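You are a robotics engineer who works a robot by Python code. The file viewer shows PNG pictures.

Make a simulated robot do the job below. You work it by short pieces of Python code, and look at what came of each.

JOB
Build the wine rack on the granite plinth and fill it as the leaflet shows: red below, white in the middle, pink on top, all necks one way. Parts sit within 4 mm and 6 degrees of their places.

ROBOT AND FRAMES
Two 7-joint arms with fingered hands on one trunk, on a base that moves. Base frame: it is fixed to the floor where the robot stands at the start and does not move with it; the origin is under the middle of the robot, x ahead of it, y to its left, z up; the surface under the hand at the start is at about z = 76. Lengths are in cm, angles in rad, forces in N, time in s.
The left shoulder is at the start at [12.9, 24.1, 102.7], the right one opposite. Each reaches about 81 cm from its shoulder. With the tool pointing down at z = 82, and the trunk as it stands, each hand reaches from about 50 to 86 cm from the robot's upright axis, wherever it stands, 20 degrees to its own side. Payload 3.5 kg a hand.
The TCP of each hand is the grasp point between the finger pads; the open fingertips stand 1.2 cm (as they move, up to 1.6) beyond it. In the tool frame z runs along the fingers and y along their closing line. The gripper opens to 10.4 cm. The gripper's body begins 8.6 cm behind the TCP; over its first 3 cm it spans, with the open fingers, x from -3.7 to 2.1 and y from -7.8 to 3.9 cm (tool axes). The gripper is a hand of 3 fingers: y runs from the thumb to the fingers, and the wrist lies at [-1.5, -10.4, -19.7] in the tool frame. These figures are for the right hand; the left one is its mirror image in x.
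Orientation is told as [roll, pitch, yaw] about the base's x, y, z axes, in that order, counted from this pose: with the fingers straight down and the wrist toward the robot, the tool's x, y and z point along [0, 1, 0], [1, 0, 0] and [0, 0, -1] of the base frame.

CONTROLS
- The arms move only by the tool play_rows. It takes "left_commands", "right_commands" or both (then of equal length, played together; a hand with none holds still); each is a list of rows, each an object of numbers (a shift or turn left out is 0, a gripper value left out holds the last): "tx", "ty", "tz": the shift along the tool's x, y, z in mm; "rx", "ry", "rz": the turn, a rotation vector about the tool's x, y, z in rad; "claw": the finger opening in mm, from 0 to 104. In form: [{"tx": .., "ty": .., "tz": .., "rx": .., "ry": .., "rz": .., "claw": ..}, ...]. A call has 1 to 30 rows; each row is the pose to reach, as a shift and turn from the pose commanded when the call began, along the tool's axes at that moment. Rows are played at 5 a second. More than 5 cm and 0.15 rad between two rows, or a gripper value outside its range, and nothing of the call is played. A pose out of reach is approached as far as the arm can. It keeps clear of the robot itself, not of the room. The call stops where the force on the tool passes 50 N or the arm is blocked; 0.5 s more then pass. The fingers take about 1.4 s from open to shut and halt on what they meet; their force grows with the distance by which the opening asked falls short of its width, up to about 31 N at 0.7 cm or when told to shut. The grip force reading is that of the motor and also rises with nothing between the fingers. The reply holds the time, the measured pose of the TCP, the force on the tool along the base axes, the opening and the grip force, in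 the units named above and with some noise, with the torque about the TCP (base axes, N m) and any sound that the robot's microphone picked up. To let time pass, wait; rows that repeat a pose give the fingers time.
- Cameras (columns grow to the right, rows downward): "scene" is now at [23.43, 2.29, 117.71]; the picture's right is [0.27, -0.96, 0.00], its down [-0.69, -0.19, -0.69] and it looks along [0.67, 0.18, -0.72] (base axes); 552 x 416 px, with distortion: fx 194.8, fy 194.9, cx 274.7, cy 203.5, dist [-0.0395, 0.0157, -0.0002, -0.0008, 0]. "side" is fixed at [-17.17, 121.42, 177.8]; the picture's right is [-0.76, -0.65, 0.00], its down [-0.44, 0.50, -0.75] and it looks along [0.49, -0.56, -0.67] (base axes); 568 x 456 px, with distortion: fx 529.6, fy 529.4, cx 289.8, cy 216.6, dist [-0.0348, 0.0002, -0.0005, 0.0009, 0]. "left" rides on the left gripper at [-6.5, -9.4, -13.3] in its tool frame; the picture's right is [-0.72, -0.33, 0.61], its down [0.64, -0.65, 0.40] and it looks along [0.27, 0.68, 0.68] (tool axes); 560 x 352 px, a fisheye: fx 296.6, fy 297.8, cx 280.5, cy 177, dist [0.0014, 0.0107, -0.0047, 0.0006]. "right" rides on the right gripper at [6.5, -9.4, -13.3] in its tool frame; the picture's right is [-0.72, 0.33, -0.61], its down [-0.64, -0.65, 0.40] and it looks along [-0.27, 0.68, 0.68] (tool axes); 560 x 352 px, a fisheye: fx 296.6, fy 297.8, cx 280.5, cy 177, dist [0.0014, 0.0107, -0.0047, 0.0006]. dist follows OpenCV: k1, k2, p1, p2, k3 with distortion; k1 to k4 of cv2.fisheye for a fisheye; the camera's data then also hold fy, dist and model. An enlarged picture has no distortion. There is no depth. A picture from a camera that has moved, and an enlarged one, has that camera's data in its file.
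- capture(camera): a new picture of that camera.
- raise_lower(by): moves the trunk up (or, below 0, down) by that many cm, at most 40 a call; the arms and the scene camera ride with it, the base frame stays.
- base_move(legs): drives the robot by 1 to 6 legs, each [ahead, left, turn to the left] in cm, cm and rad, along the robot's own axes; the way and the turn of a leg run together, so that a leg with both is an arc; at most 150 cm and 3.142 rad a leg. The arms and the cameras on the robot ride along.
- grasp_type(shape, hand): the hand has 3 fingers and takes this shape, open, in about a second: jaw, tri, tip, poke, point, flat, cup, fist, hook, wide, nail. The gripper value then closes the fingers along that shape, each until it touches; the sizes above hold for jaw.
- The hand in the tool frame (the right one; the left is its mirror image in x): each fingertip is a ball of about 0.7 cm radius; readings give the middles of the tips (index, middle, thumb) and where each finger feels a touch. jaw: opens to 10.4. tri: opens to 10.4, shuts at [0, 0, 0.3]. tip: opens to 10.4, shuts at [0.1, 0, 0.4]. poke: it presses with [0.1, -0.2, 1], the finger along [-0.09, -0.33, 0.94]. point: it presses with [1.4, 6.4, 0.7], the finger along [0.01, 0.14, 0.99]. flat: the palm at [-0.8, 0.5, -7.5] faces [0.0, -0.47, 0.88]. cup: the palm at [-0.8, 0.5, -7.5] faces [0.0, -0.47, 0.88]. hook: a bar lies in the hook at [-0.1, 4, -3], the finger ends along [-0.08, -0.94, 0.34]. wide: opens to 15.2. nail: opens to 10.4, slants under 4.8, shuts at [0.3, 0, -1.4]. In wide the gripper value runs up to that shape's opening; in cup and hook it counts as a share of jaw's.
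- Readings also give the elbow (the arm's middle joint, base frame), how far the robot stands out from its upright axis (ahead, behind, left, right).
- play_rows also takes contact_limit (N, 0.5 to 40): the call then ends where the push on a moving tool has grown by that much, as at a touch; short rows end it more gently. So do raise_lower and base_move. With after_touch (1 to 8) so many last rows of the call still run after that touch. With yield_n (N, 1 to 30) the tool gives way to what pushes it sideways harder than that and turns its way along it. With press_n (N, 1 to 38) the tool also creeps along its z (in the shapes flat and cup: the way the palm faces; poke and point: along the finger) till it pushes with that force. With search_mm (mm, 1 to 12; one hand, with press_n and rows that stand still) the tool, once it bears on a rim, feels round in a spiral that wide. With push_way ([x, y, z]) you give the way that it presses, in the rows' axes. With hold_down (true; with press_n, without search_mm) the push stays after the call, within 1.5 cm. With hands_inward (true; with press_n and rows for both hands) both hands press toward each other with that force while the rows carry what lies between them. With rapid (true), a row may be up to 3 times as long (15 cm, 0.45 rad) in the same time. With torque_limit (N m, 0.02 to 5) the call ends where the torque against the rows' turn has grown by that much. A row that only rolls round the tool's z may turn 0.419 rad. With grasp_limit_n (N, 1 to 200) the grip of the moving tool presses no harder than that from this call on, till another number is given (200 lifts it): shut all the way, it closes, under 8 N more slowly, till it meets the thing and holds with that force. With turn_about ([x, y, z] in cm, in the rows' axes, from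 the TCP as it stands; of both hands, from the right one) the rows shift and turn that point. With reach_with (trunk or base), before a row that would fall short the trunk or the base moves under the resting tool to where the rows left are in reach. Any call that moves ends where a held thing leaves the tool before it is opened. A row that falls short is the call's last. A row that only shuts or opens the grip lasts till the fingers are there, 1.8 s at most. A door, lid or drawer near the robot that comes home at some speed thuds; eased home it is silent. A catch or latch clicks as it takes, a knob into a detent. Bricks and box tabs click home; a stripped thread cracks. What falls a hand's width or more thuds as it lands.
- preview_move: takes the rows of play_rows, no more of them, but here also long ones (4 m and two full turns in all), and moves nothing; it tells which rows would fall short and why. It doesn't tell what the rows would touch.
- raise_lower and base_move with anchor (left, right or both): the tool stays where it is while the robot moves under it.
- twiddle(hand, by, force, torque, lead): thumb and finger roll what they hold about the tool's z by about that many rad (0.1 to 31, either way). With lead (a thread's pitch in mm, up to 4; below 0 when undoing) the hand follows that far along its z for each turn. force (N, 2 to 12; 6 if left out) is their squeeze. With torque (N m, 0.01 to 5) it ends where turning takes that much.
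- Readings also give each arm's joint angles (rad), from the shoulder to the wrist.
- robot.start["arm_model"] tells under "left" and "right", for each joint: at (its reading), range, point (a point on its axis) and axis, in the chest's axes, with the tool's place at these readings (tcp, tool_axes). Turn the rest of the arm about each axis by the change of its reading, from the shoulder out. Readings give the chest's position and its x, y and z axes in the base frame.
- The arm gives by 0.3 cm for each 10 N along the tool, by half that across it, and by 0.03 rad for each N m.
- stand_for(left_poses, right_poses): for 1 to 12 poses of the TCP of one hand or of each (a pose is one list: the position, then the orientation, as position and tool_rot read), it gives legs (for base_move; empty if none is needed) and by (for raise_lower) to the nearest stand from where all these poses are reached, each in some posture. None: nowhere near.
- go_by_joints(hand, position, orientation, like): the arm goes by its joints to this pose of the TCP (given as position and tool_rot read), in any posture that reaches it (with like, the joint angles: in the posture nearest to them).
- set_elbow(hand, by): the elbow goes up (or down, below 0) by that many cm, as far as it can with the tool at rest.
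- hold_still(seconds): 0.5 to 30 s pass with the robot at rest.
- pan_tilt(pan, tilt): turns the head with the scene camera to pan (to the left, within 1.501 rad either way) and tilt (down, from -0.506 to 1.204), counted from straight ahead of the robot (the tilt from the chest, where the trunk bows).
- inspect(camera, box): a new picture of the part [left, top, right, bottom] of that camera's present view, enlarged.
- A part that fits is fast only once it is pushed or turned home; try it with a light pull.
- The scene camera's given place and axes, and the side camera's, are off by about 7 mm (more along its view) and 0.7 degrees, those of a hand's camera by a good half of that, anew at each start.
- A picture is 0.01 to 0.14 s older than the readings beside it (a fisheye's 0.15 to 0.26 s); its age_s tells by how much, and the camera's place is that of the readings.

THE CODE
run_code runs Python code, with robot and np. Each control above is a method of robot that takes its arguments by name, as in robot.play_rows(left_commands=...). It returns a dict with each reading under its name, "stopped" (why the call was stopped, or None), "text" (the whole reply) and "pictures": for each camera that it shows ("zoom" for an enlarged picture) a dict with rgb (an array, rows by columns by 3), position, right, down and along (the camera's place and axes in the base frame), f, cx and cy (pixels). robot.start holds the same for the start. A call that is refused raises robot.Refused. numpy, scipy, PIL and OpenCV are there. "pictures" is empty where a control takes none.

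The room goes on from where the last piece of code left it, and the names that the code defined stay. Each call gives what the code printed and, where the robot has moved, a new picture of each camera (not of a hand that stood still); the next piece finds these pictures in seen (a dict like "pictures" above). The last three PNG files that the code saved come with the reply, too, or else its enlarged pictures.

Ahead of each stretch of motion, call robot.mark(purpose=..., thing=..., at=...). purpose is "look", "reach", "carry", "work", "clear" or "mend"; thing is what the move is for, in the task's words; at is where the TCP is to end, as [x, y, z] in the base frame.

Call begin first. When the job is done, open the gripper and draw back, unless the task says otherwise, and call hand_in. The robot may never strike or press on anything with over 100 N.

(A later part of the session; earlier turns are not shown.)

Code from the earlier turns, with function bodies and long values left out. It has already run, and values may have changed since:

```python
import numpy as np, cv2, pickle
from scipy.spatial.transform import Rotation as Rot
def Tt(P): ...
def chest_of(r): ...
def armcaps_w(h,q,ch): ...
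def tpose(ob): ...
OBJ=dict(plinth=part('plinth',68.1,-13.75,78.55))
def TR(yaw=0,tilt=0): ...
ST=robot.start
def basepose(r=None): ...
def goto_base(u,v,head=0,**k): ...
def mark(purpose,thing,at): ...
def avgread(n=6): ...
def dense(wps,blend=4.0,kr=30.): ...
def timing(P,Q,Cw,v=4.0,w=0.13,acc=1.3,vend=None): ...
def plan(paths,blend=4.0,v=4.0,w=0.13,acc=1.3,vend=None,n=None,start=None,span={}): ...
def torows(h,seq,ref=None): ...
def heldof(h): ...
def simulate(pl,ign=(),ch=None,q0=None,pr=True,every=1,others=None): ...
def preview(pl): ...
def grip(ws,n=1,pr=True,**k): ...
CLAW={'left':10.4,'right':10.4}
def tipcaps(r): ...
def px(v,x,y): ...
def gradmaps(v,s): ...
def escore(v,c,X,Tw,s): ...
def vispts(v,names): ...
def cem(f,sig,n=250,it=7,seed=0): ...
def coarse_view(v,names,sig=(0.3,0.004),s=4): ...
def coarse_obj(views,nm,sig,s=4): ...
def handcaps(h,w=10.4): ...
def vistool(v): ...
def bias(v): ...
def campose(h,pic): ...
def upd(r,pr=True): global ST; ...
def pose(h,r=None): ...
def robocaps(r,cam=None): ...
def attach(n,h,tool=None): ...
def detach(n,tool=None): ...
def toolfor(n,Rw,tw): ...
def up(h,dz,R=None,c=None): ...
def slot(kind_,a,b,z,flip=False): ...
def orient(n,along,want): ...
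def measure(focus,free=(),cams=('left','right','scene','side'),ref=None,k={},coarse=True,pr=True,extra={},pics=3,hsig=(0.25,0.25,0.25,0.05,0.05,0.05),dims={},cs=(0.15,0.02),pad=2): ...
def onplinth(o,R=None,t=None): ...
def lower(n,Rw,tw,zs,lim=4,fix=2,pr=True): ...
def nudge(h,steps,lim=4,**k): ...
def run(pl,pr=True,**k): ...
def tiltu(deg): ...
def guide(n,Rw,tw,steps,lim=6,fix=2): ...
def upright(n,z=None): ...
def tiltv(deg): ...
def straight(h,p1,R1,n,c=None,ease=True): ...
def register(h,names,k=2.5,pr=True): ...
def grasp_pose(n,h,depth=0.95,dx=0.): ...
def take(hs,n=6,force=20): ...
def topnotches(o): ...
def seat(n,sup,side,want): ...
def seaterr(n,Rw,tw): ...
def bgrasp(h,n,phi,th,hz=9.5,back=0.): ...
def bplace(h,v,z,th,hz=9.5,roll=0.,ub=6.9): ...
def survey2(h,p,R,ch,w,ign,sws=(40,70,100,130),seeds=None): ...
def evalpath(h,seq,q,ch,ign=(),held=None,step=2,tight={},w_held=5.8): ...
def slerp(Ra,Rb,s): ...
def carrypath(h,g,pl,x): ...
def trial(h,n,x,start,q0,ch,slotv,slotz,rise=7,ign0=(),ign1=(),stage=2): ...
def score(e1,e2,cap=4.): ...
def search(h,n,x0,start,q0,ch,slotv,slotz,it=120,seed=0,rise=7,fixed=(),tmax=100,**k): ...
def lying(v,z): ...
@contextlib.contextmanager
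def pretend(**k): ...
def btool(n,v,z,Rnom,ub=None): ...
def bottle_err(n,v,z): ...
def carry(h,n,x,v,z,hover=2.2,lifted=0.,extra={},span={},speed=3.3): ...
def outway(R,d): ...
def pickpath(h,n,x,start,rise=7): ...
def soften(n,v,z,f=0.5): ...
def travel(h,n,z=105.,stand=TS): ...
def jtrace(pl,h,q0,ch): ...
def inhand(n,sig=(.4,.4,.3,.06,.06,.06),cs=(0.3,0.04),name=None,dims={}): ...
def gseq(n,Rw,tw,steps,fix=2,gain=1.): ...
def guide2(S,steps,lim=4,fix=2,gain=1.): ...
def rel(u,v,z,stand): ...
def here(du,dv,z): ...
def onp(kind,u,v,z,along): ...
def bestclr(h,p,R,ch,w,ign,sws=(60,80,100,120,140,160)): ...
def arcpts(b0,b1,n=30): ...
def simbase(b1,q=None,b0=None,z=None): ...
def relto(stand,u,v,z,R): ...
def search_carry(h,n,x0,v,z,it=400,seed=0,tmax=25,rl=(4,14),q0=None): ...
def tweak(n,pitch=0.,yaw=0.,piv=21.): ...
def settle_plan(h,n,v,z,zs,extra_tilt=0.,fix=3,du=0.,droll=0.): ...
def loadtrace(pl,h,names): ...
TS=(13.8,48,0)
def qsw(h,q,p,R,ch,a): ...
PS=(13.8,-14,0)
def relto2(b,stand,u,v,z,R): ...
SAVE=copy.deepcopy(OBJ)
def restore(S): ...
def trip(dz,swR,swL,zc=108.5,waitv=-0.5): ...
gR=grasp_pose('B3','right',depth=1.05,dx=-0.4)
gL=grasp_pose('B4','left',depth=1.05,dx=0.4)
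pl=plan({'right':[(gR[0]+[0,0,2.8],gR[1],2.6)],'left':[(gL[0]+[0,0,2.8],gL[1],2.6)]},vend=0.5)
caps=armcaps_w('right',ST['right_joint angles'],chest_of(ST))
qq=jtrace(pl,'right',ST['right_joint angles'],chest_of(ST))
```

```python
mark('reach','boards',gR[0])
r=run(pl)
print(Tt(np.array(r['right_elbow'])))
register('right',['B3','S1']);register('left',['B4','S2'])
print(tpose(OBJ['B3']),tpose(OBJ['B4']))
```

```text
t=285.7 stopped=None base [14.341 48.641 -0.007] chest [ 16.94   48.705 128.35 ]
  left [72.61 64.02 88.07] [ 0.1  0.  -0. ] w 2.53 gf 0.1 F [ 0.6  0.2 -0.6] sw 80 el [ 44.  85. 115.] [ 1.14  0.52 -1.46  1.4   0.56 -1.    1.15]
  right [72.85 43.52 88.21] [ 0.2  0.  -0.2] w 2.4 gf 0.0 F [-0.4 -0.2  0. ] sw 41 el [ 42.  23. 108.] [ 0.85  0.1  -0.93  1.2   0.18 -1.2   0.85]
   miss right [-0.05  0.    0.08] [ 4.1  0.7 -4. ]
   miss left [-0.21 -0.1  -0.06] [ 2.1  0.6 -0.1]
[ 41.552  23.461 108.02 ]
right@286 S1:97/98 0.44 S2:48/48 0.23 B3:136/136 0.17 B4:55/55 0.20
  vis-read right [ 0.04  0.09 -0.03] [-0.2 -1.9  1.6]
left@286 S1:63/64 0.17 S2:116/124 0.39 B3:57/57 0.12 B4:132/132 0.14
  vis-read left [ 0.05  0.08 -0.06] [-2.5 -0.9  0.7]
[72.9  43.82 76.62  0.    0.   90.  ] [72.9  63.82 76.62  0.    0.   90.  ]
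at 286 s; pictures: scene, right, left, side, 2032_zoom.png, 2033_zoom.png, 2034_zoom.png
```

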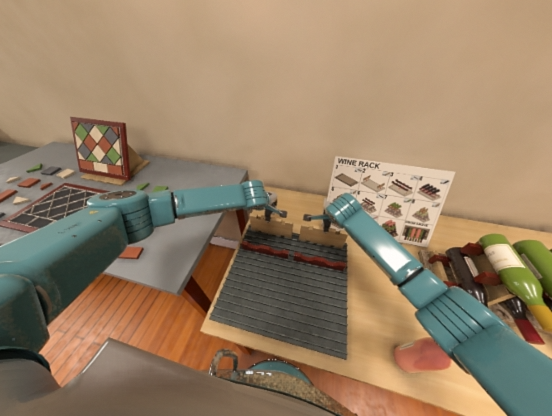

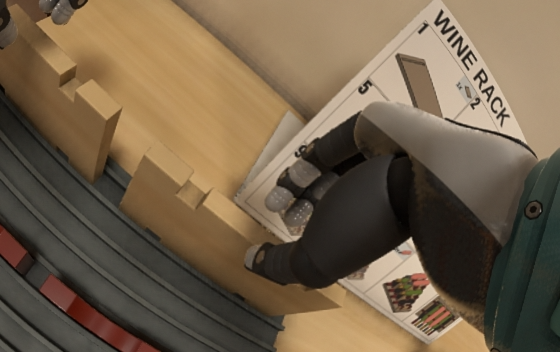

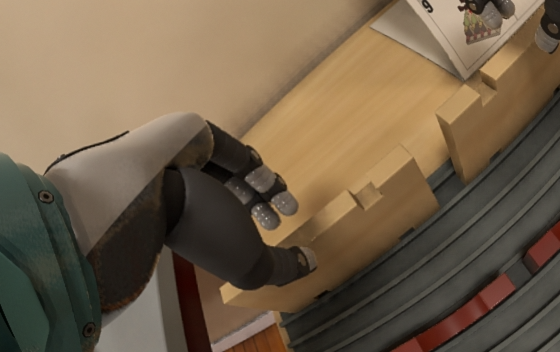

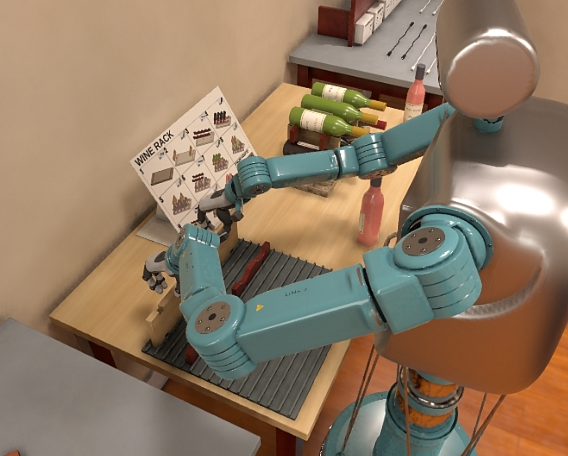

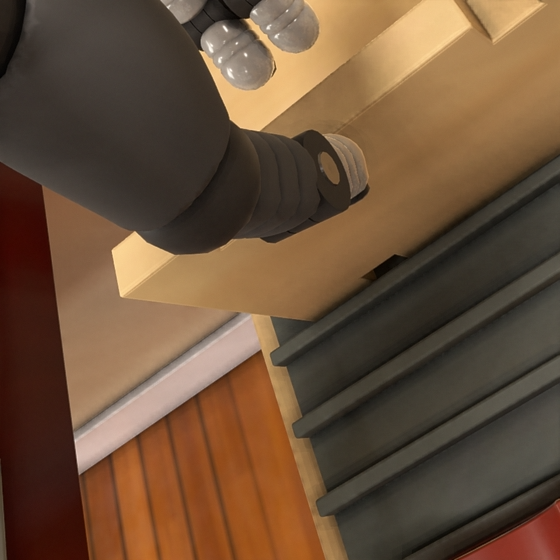

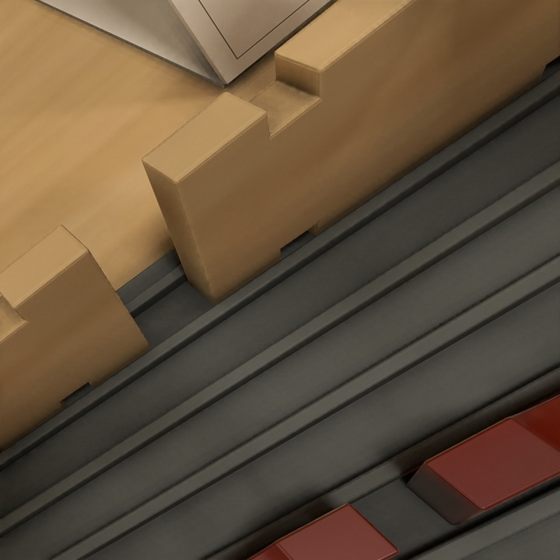

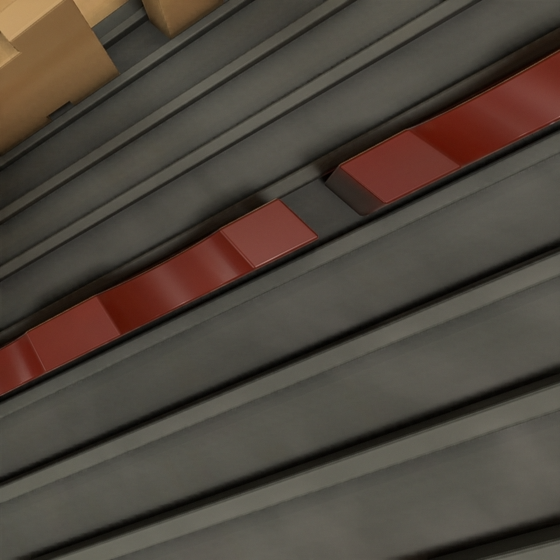

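```python
take({'right':('B3',gR),'left':('B4',gL)},n=7)
print(OBJ['B3'].get('hand'),OBJ['B4'].get('hand'))
s3=seat('B3',['M1','M2'],-1,TR(90));s4=seat('B4',['M1','M2'],1,TR(-90))
t3=toolfor('B3',*s3);t4=toolfor('B4',*s4);print(Tt(t3[0]).round(2),Tt(t4[0]).round(2))
zc=108.8
a=relto(PS,Tt(t3[0])[0],Tt(t3[0])[1],zc,t3[1]);bb=relto(PS,Tt(t4[0])[0],-1.0,zc,t4[1])
pR,RR=pose('right');pL,RL=pose('left')
pl=plan({'right':[(pR+[0,0,8],RR,CLAW['right']),(a[0],a[1],CLAW['right'])],'left':[(pL+[0,0,8],RL,CLAW['left']),(bb[0],bb[1],CLAW['left'])]},blend=5,w=0.11)
q,mn,er=simulate(pl,ign=('tray','table'))
for i in range(6): print(Tt(pl['right'][i][0]).round(2),np.degrees(Rot.from_matrix(pl['right'][i][1]@RR.T).as_rotvec()).round(1))
print(min(np.linalg.norm(x[0]-y[0]) for x,y in zip(pl['right'],pl['left'])))
```

```text
t=287.7 stopped=None base [14.341 48.641 -0.007] chest [ 16.949  48.703 128.32 ]
  left [72.77 64.   85.53] [ 0.1  0.  -0. ] w 2.53 gf 0.1 F [-0.3  0.2  0.4] sw 81 el [ 44.  84. 114.] [ 1.11  0.49 -1.5   1.32  0.54 -0.94  1.16]
  right [72.74 43.45 85.29] [-0.2 -0.1  0.2] w 2.4 gf 0.1 F [-0.   1.  -0.2] sw 41 el [ 41.  24. 107.] [ 0.83  0.08 -0.94  1.12  0.16 -1.12  0.86]
   miss right [-0.16 -0.07 -0.04] [-3.3 -1.6  4.3]
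   miss left [-0.05 -0.12  0.2 ] [ 1.3  0.1 -0.3]
   right w 0.91 gf 20.0 F [-0.3 -0.1 -0.2] [[0.59, 0.8, 0.33], [-1.06, 0.74, 0.3], [-0.03, -0.73, 0.24]]
   left w 0.99 gf 20.1 F [-0.2  0.7  0.5] [[-0.68, 0.68, 0.43], [1.08, 0.68, 0.28], [0.03, -0.78, 0.25]]
right left
[ 68.48 -18.5   98.35] [68.3  -9.75 98.59]
rows 19 | l-r 2.6@0, r.elbow-P1 3.7@0, r.th3-S1 7.9@0, l.th3-S2 8.0@0, l.load-S2 8.0@0, r.load-S1 8.0@0, r.load-leaflet 8.3@0, r.load-S2 8.4@0, l.load-S1 8.4@0
   right ikerr 0.01 end [ 1.28  0.22 -0.8   1.12  1.41 -1.55 -0.85] sw 46 margin [1.68 0.49 1.63 1.06 1.45 0.46 2.15] maxstep 0.12
   left ikerr 0.01 end [ 1.51  0.53 -1.29  1.18  1.91 -1.34 -0.99] sw 76 margin [1.46 0.9  1.07 0.95 0.95 0.66 1.84] maxstep 0.18
[72.81 43.41 86.11] [-0.  0.  0.]
[72.81 43.41 88.18] [-0.  0.  0.]
[72.8  43.42 91.49] [-0.   0.   0.3]
[72.57 43.44 94.2 ] [-0.   0.   5.5]
[72.31 43.46 95.3 ] [-0.   0.  11.6]
[72.05 43.48 96.37] [-0.   0.  17.8]
17.499167534610333
at 289 s; pictures: scene, right, left, side
```

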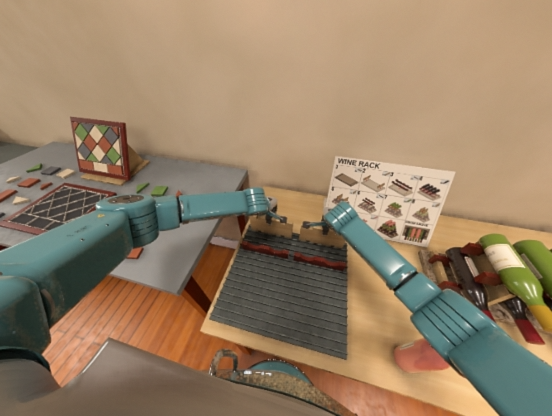

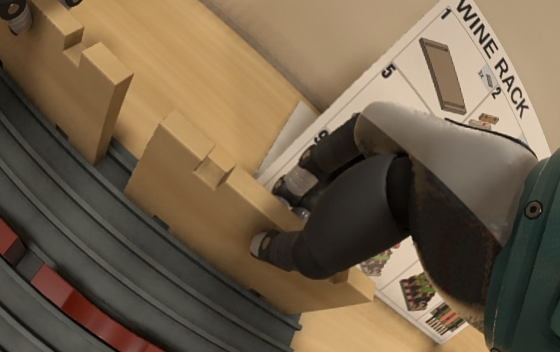

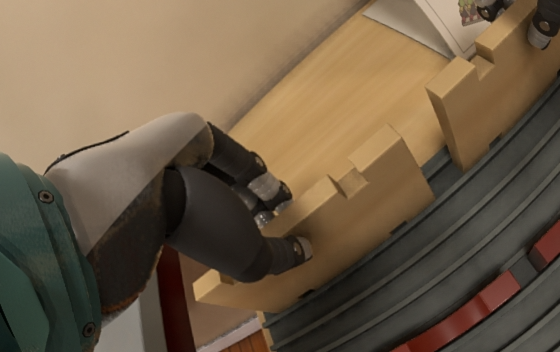

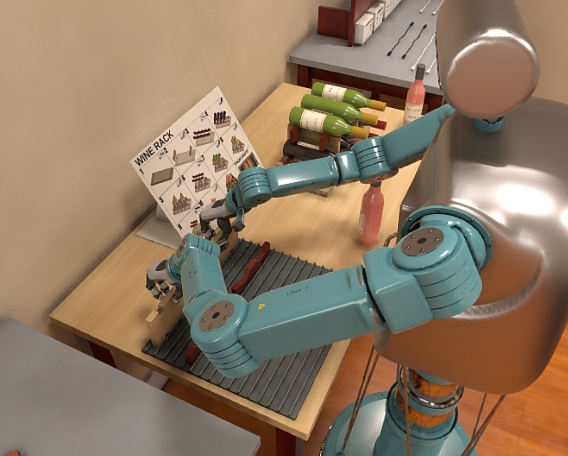

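```python
mark('carry','boards',t3[0])
r=run(pl)
v1=inhand('B3',name='a.png');v2=inhand('B4',name='b.png');upd(ST,False)
ch,tools=simbase(PS)
print({h:Tt(v[0]).round(2) for h,v in tools.items()})
```

```text
t=293.1 stopped=None base [14.341 48.641 -0.007] chest [ 16.959  48.7   128.39 ]
  left [ 68.89  61.18 108.64] [  0.1   0.2 -91.2] w 0.94 gf 20.3 F [-0.5  0.9 -1.1] sw 75 el [ 47.  85. 125.] [ 1.5   0.53 -1.28  1.18  1.9  -1.35 -0.99]
  right [ 69.23  43.8  108.86] [ 0.3 -0.1 88.9] w 0.89 gf 19.9 F [ 0.3  0.2 -1.7] sw 45 el [ 48.  20. 119.] [ 1.28  0.2  -0.78  1.11  1.4  -1.56 -0.84]
   miss right [0.24 0.04 0.06] [ 0.5  9.1 -3.8]
   miss left [-0.04 -0.08 -0.16] [ 2.8  0.  -1. ]
right@293 B3:192/192 0.10
  in hand B3 t [ 0.21 -0.12  8.7 ] change [-0.23 -0.19  0.05] [ 0.97 -0.34  1.87] up in tool [ 0.002  0.019 -1.   ] x [0.999 0.036 0.003]
left@293 B4:183/183 0.07
  in hand B4 t [-0.18 -0.03  8.76] change [ 0.04 -0.17 -0.12] [0.39 0.71 1.51] up in tool [-0.011  0.007 -1.   ] x [ 1.     0.027 -0.011]
drive: r.load-W3 4.6, r.load-W1 4.6, l.load-W1 5.4, r.load-W2 5.5, l.load-M1 8.8
{'left': array([ 67.96,  -1.02, 109.88]), 'right': array([ 68.14, -18.28, 109.96])}
at 293 s; pictures: scene, right, left, side, a.png, b.png
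```

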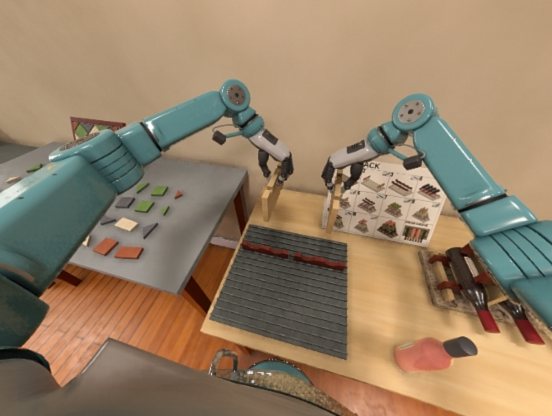

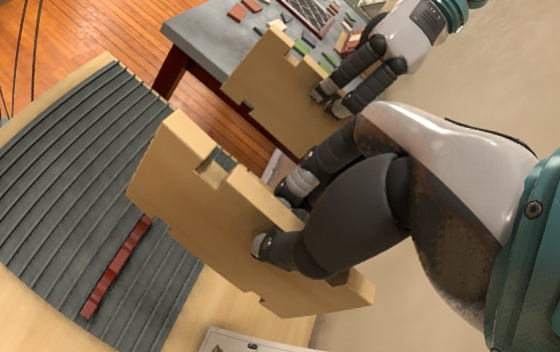

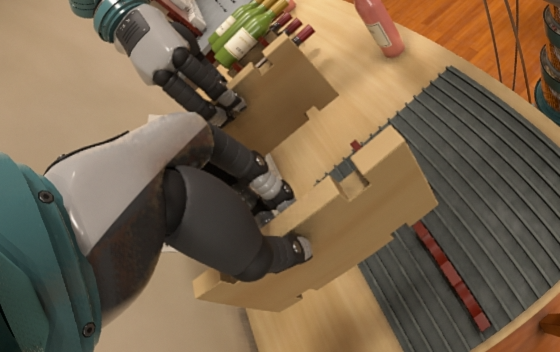

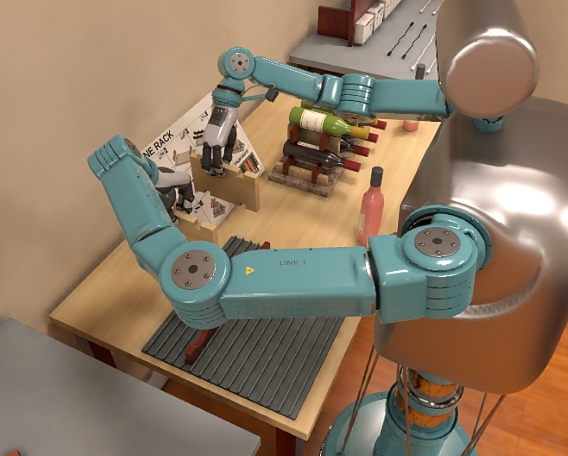

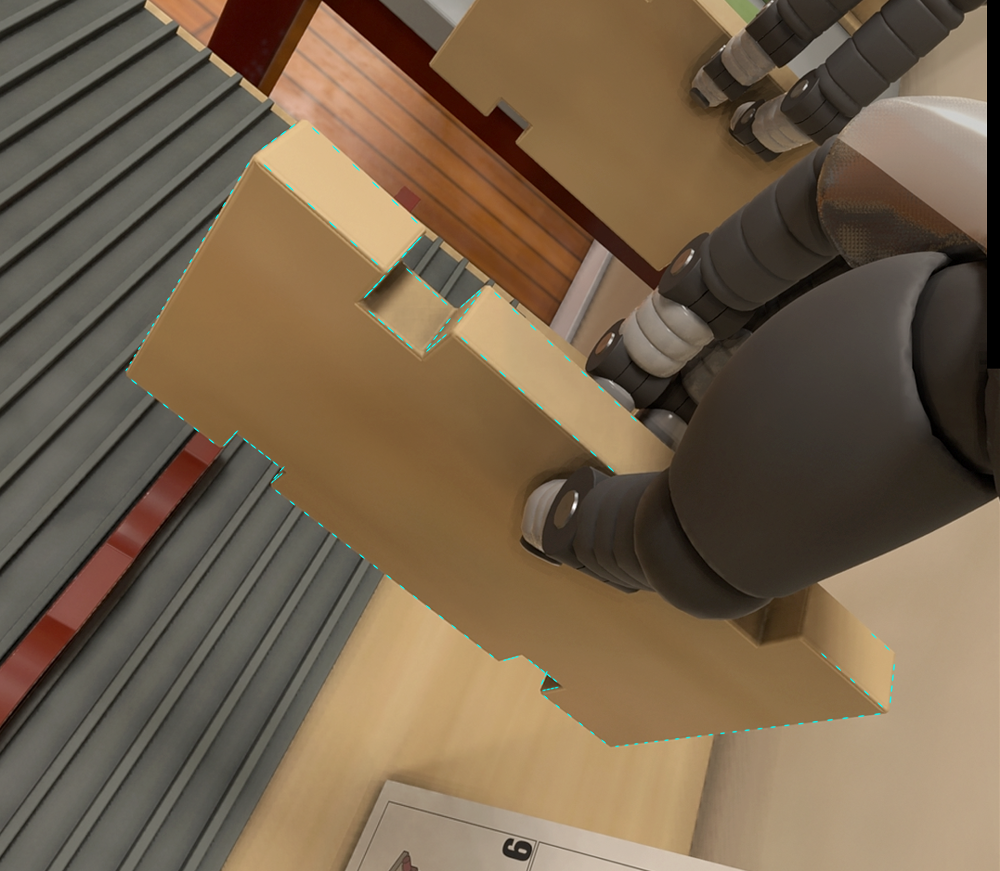

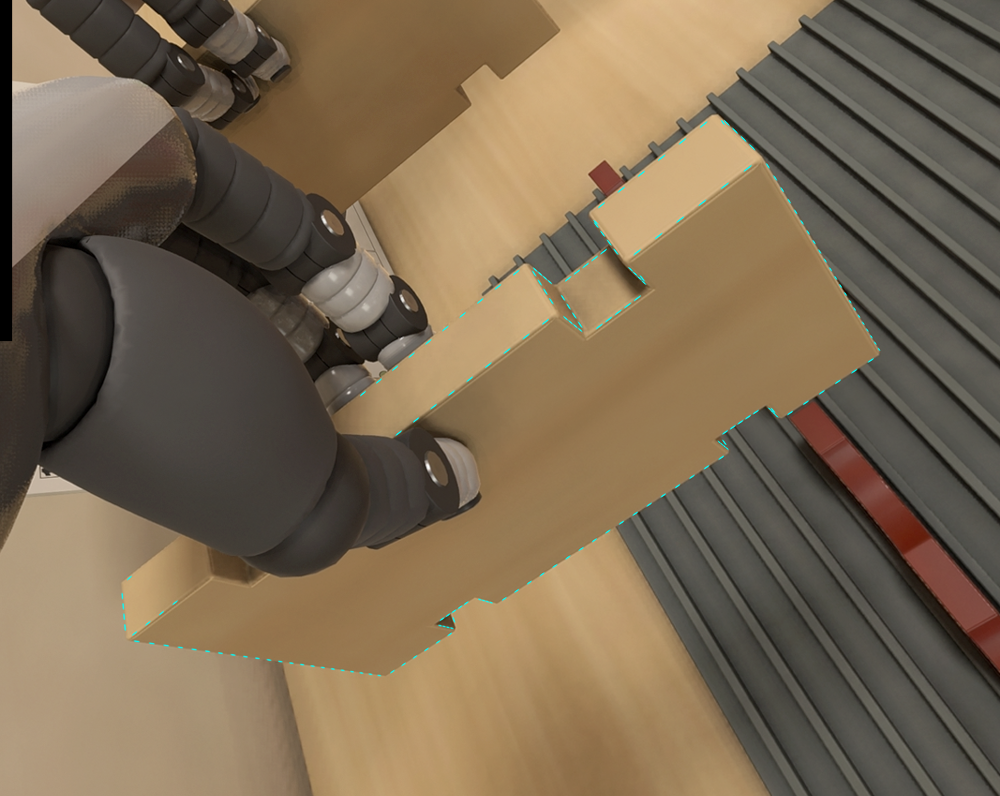

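```python
r=goto_base(*PS)
print(basepose())
inhand('B3');inhand('B4');upd(ST,False)
s3=seat('B3',['M1','M2'],-1,TR(90));s4=seat('B4',['M1','M2'],1,TR(-90))
t3=toolfor('B3',*s3);t4=toolfor('B4',*s4);print(Tt(t3[0]).round(2),Tt(t4[0]).round(2))
print(onplinth(OBJ['B3'],*s3),onplinth(OBJ['B4'],*s4))
pl=plan({'right':[(t3[0]+[0,0,7.9],t3[1],CLAW['right'])]},w=0.09,vend=0.25)
q,mn,er=simulate(pl)
```

```text
t=296.9 stopped=None base [ 13.417 -13.337  -0.006] chest [ 16.235 -13.305 128.42 ]
  left [ 68.2   -0.83 108.64] [  0.1   0.3 -91. ] w 0.94 gf 19.4 F [-0.2  0.8 -0.9] sw 75 el [ 46.  23. 125.] [ 1.5   0.53 -1.28  1.18  1.9  -1.35 -0.98]
  right [ 68.43 -18.09 108.89] [ 0.3 -0.2 88.8] w 0.89 gf 20.0 F [ 0.2 -0.7 -1.4] sw 45 el [ 47. -42. 119.] [ 1.28  0.2  -0.78  1.1   1.4  -1.56 -0.84]
[ 13.417 -13.337  -0.006]
right@297 B3:190/192 0.10
  in hand B3 t [ 0.19 -0.14  8.68] change [-0.02 -0.02 -0.01] [ 0.13  0.04 -1.  ] up in tool [ 0.002  0.021 -1.   ] x [1.    0.019 0.002]
left@297 B4:183/185 0.08
  in hand B4 t [-0.15 -0.21  8.78] change [ 0.03 -0.18  0.02] [ 1.08 -0.04 -0.42] up in tool [-0.01   0.026 -1.   ] x [ 1.    0.02 -0.01]
[ 68.28 -18.45  98.39] [68.33 -9.87 98.49]
u,v,z [-0.036 -4.365 11.573] yaw -0.70 up-lean(u,v) [0. 0.] deg u,v,z [-0.032  4.147 11.573] yaw -0.70 up-lean(u,v) [0. 0.] deg
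rows 5 | r.load-W2 2.3@4, r.load-W3 2.4@4, r.load-M1 5.5@4, r.load-M2 5.5@4, r.load-B1 7.8@4, r.th3-W2 8.6@4, r.mid3-W3 8.9@4, l-r 9.0@0, r.load-W1 9.8@4
   right ikerr 0.01 end [ 1.23  0.21 -0.78  1.09  1.4  -1.53 -0.92] sw 44 margin [1.7  0.6  1.78 1.06 1.46 0.46 2.08] maxstep 0.02
at 297 s; pictures: scene, right, left, side, 2073_zoom.png, 2074_zoom.png, 2075_zoom.png
```

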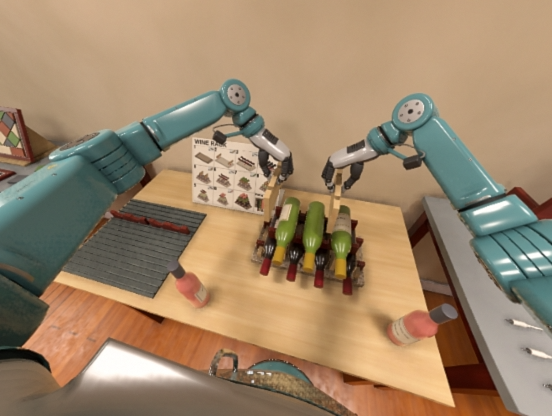

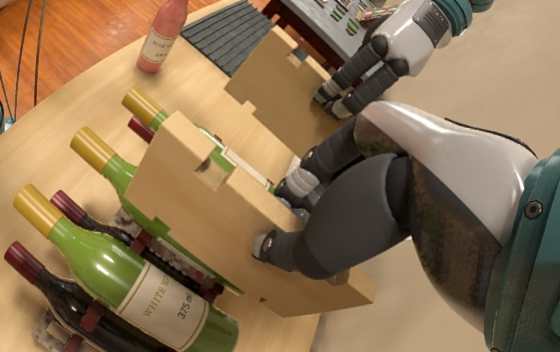

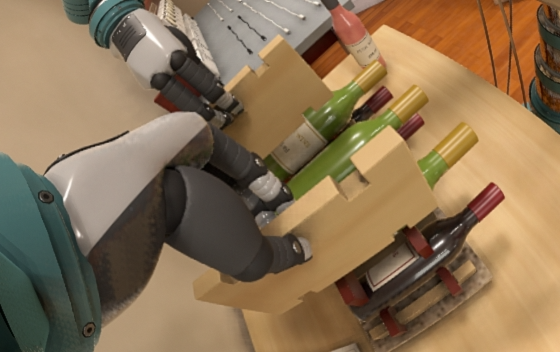

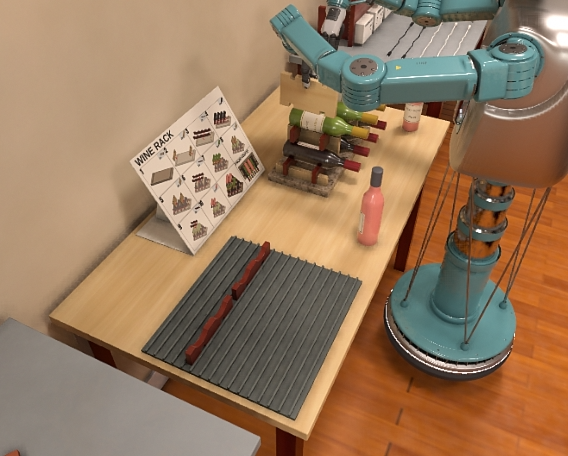

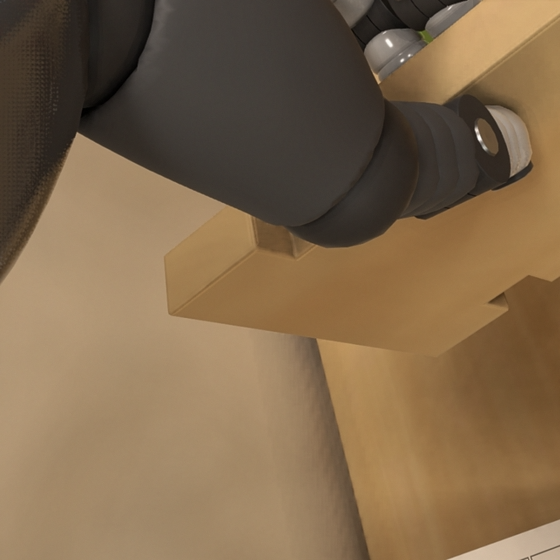

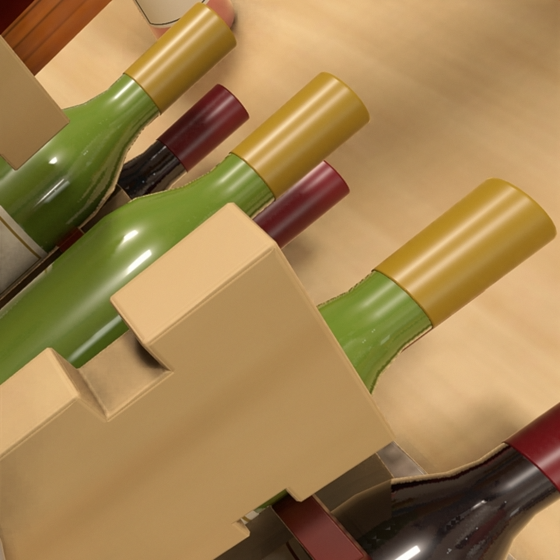

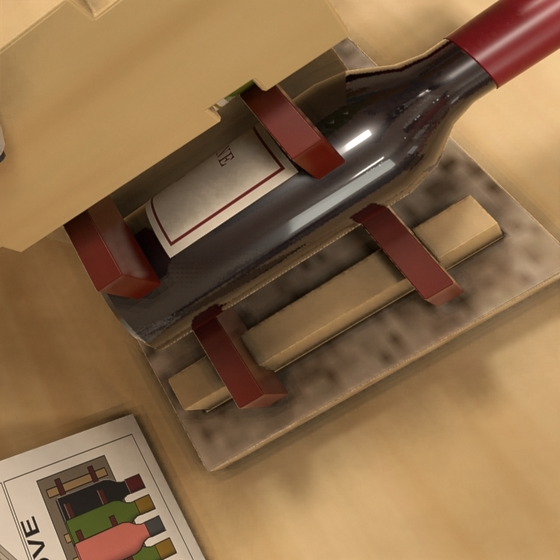

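```python
mark('carry','board',t3[0])
r=run(pl)
measure(['B3','M1','M2','W2','W3'],cs=(0.2,0.02),hsig=(.2,.2,.2,.02,.02,.02))
seaterr('B3',*s3)
```

```text
t=298.2 stopped=None base [ 13.418 -13.369  -0.006] chest [ 16.22  -13.321 128.42 ]
  left [ 68.19  -0.85 108.65] [  0.1   0.3 -91. ] w 0.93 gf 20.0 F [ 0.2 -0.2 -1.6] sw 75 el [ 46.  23. 125.] [ 1.5   0.53 -1.28  1.18  1.9  -1.35 -0.98]
  right [ 68.24 -18.61 106.23] [ 0.3 -1.2 90.5] w 0.89 gf 20.2 F [-0.3 -0.3 -1.1] sw 44 el [ 46. -42. 118.] [ 1.23  0.22 -0.78  1.1   1.4  -1.53 -0.91]
   miss right [-0.04 -0.16 -0.06] [-0.7  2.9  1.6]
left@298 plinth:46/56 0.12 F2:87/88 0.38 L1:47/53 0.19 L2:52/52 0.33 M1:57/65 0.24 M2:47/56 0.34 B1:6/6 0.26 B2:14/16 0.52 B3:132/134 0.16 W1:51/55 0.54 W2:86/87 0.54 W3:86/86 0.34 R1:65/67 0.31 R2:11/11 0.12 R3:24/24 0.40 R4:59/60 0.34 P2:64/64 0.52
right@298 plinth:71/71 0.14 F1:73/92 0.51 L1:46/54 0.25 L2:33/33 0.45 M1:59/77 0.24 M2:30/35 0.40 B3:191/191 0.14 W1:72/75 0.51 W2:123/123 0.17 W3:64/64 0.29 R1:25/25 0.17 R2:22/22 0.17 R3:50/50 0.34 R4:91/92 0.20
scene@298 plinth:75/77 0.37 F1:49/50 0.35 F2:14/15 0.11 L1:51/51 0.23 L2:37/37 0.21 M1:151/151 0.28 M2:125/125 0.31 B1:41/42 0.36 B2:25/29 0.23 B3:189/201 0.38 W1:138/138 0.37 W2:110/110 0.28 W3:134/138 0.54 R1:66/66 0.36 R2:76/76 0.32 R3:43/43 0.44 R4:36/39 0.75
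side@298 plinth:24/26 0.25 F1:3/3 0.27 M1:60/62 0.35 M2:58/59 0.27 B1:11/14 0.26 B2:81/82 0.10 W1:103/103 0.25 W2:24/31 0.59 W3:78/79 0.33 R1:24/24 0.93 R2:66/66 0.34 R3:56/56 0.47 R4:58/58 0.22
  vis-read left [0.22 0.07 0.07] [-0.5  1.2  0.3]
  vis-read right [ 0.06 -0.02  0.07] [ 1.2 -2.  -0.9]
  B3 u,v,z [-0.028 -4.548 19.495] yaw -0.57 up-lean(u,v) [ 0.14 -0.07] deg sd [0.011 0.01  0.012 0.001 0.001 0.001]
  in-hand change B3 [ 0.01 -0.01 -0.02] [-0.04  0.09 -0.1 ]
  error at the two notches (u,v,z): [[0.01, -0.2, 7.93], [0.01, -0.17, 7.91]] lean [ 0.1 -0.1]
at 298 s; pictures: scene, right, side, a.png, b.png, c.png
```

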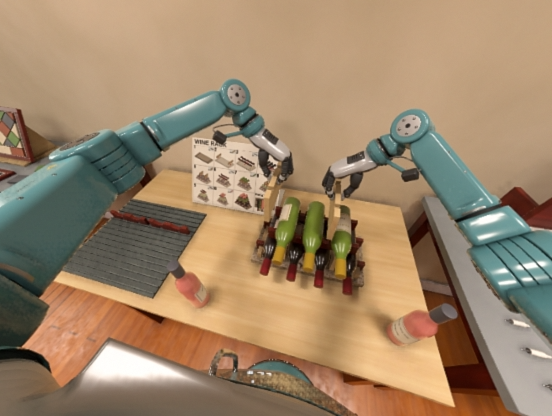

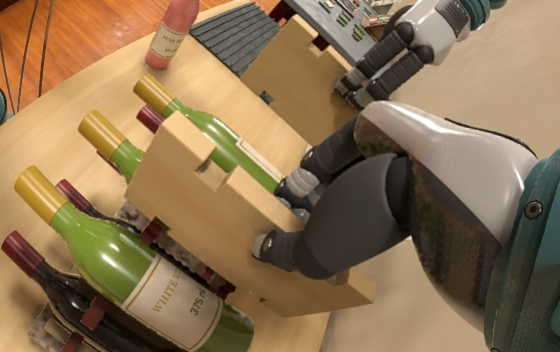

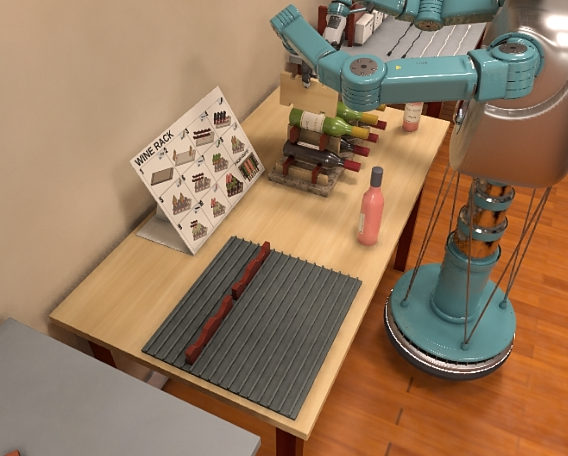

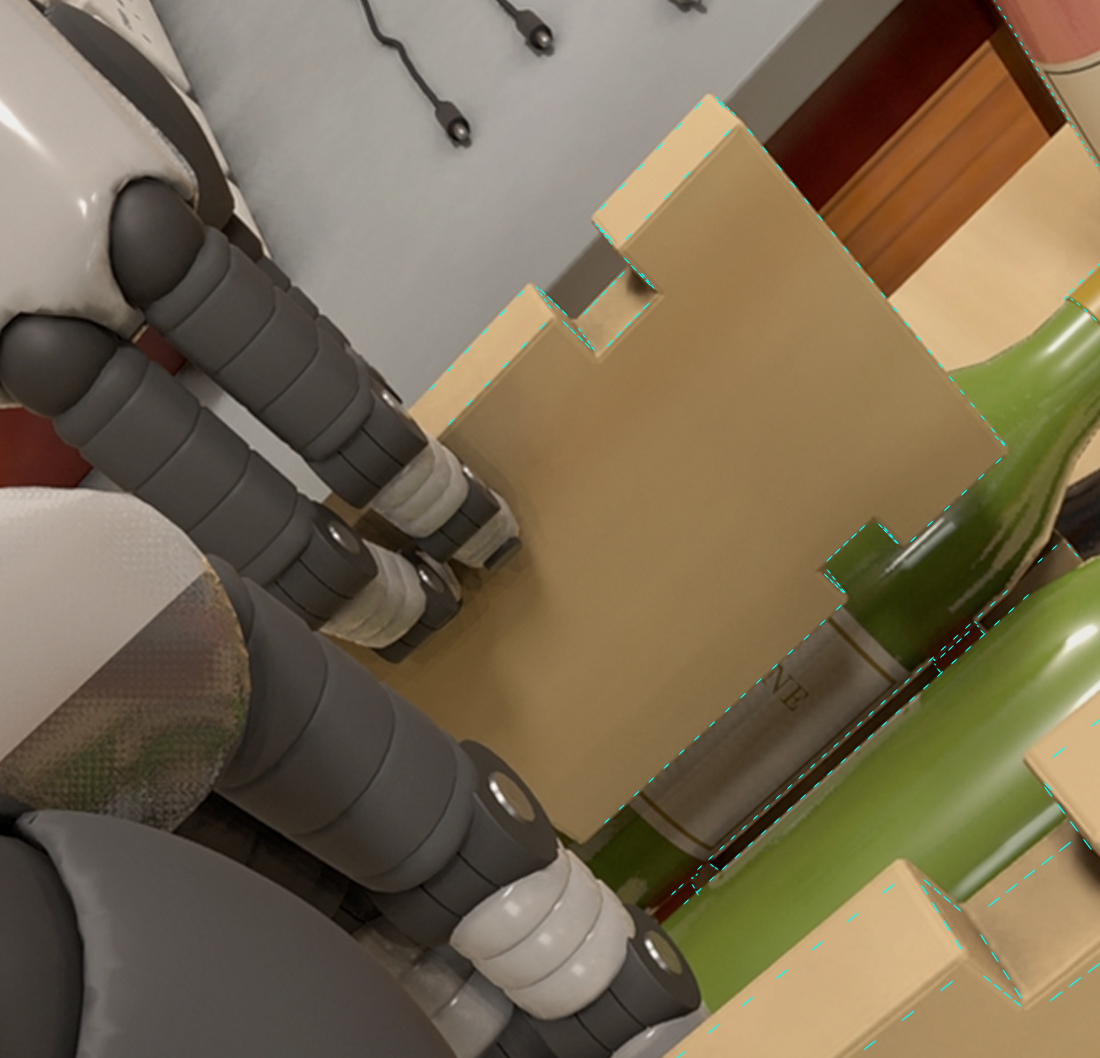

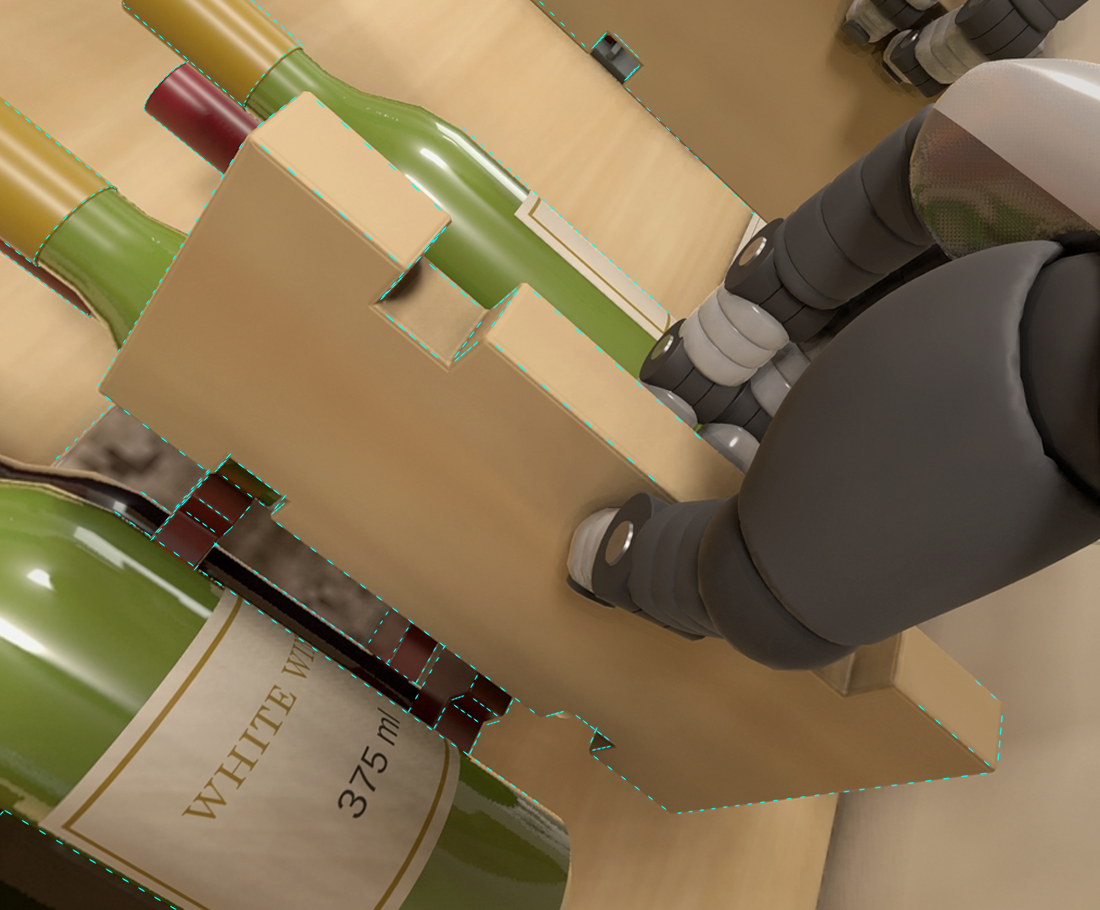

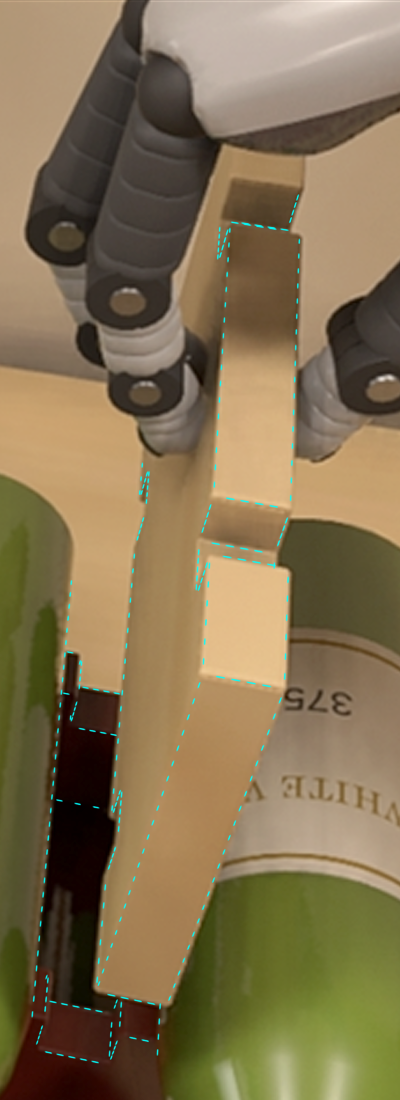

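```python
guide2({'B3':s3},[7.3,6.5,5.5,4.5,3.7,3.2,2.95,2.9],fix=3)
measure(['B3','M1','M2','W2','W3'],cs=(0.2,0.02),hsig=(.2,.2,.2,.02,.02,.02))
seaterr('B3',*s3)
```

```text
t=300.9 stopped=
   B3 F [ 0.1 -0.  -1.3] M [-0.02 -0.    0.01] | by readings u,v,z [-0.181 -4.312 14.241] yaw -0.64 up-lean(u,v) [-0.04 -0.09] deg
left@301 plinth:47/57 0.14 F2:88/88 0.42 L1:47/53 0.18 L2:52/52 0.35 M1:49/49 0.25 M2:38/48 0.43 B2:15/16 0.74 B3:86/88 0.19 W1:49/54 0.53 W2:59/60 0.41 W3:86/86 0.30 R1:66/67 0.31 R2:7/7 0.06 R3:32/32 0.46 R4:59/60 0.28 P2:26/31 0.47
right@301 plinth:57/57 0.05 F1:69/85 0.31 L1:40/44 0.34 L2:10/10 0.58 M1:34/60 0.17 M2:4/4 0.51 S1:21/21 0.56 B3:163/165 0.18 W1:62/64 0.59 W2:117/117 0.16 W3:66/66 0.18 R1:56/56 0.15 R2:27/27 0.08 R3:26/26 0.19 R4:87/87 0.10
scene@301 plinth:77/78 0.38 F1:48/50 0.32 F2:14/15 0.12 L1:50/51 0.20 L2:37/37 0.28 M1:127/127 0.30 M2:111/114 0.38 B1:41/42 0.39 B2:26/29 0.29 B3:167/176 0.39 W1:137/138 0.39 W2:109/111 0.27 W3:132/135 0.54 R1:66/66 0.40 R2:74/75 0.37 R3:42/42 0.42 R4:39/39 0.70
side@301 plinth:22/26 0.13 F1:3/3 0.31 M1:61/62 0.33 M2:58/59 0.33 B1:11/14 0.21 B2:84/84 0.11 W1:101/103 0.25 W2:23/31 0.56 W3:77/79 0.31 R1:24/24 0.87 R2:66/66 0.33 R3:56/56 0.50 R4:58/58 0.23
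  vis-read left [0.2  0.06 0.09] [-0.5  0.7  1.7]
  vis-read right [0.12 0.06 0.09] [ 0.7 -2.7  2.3]
  B3 u,v,z [-0.02  -4.235 14.36 ] yaw -0.44 up-lean(u,v) [-0.18 -0.3 ] deg sd [0.011 0.013 0.014 0.002 0.001 0.001]
  in-hand change B3 [-0.01  0.01 -0.03] [-0.17  0.01 -0.07]
  error at the two notches (u,v,z): [[0.02, 0.11, 2.77], [0.02, 0.15, 2.8]] lean [-0.2 -0.3]
at 301 s; pictures: scene, right, side, a.png, b.png, c.png
```

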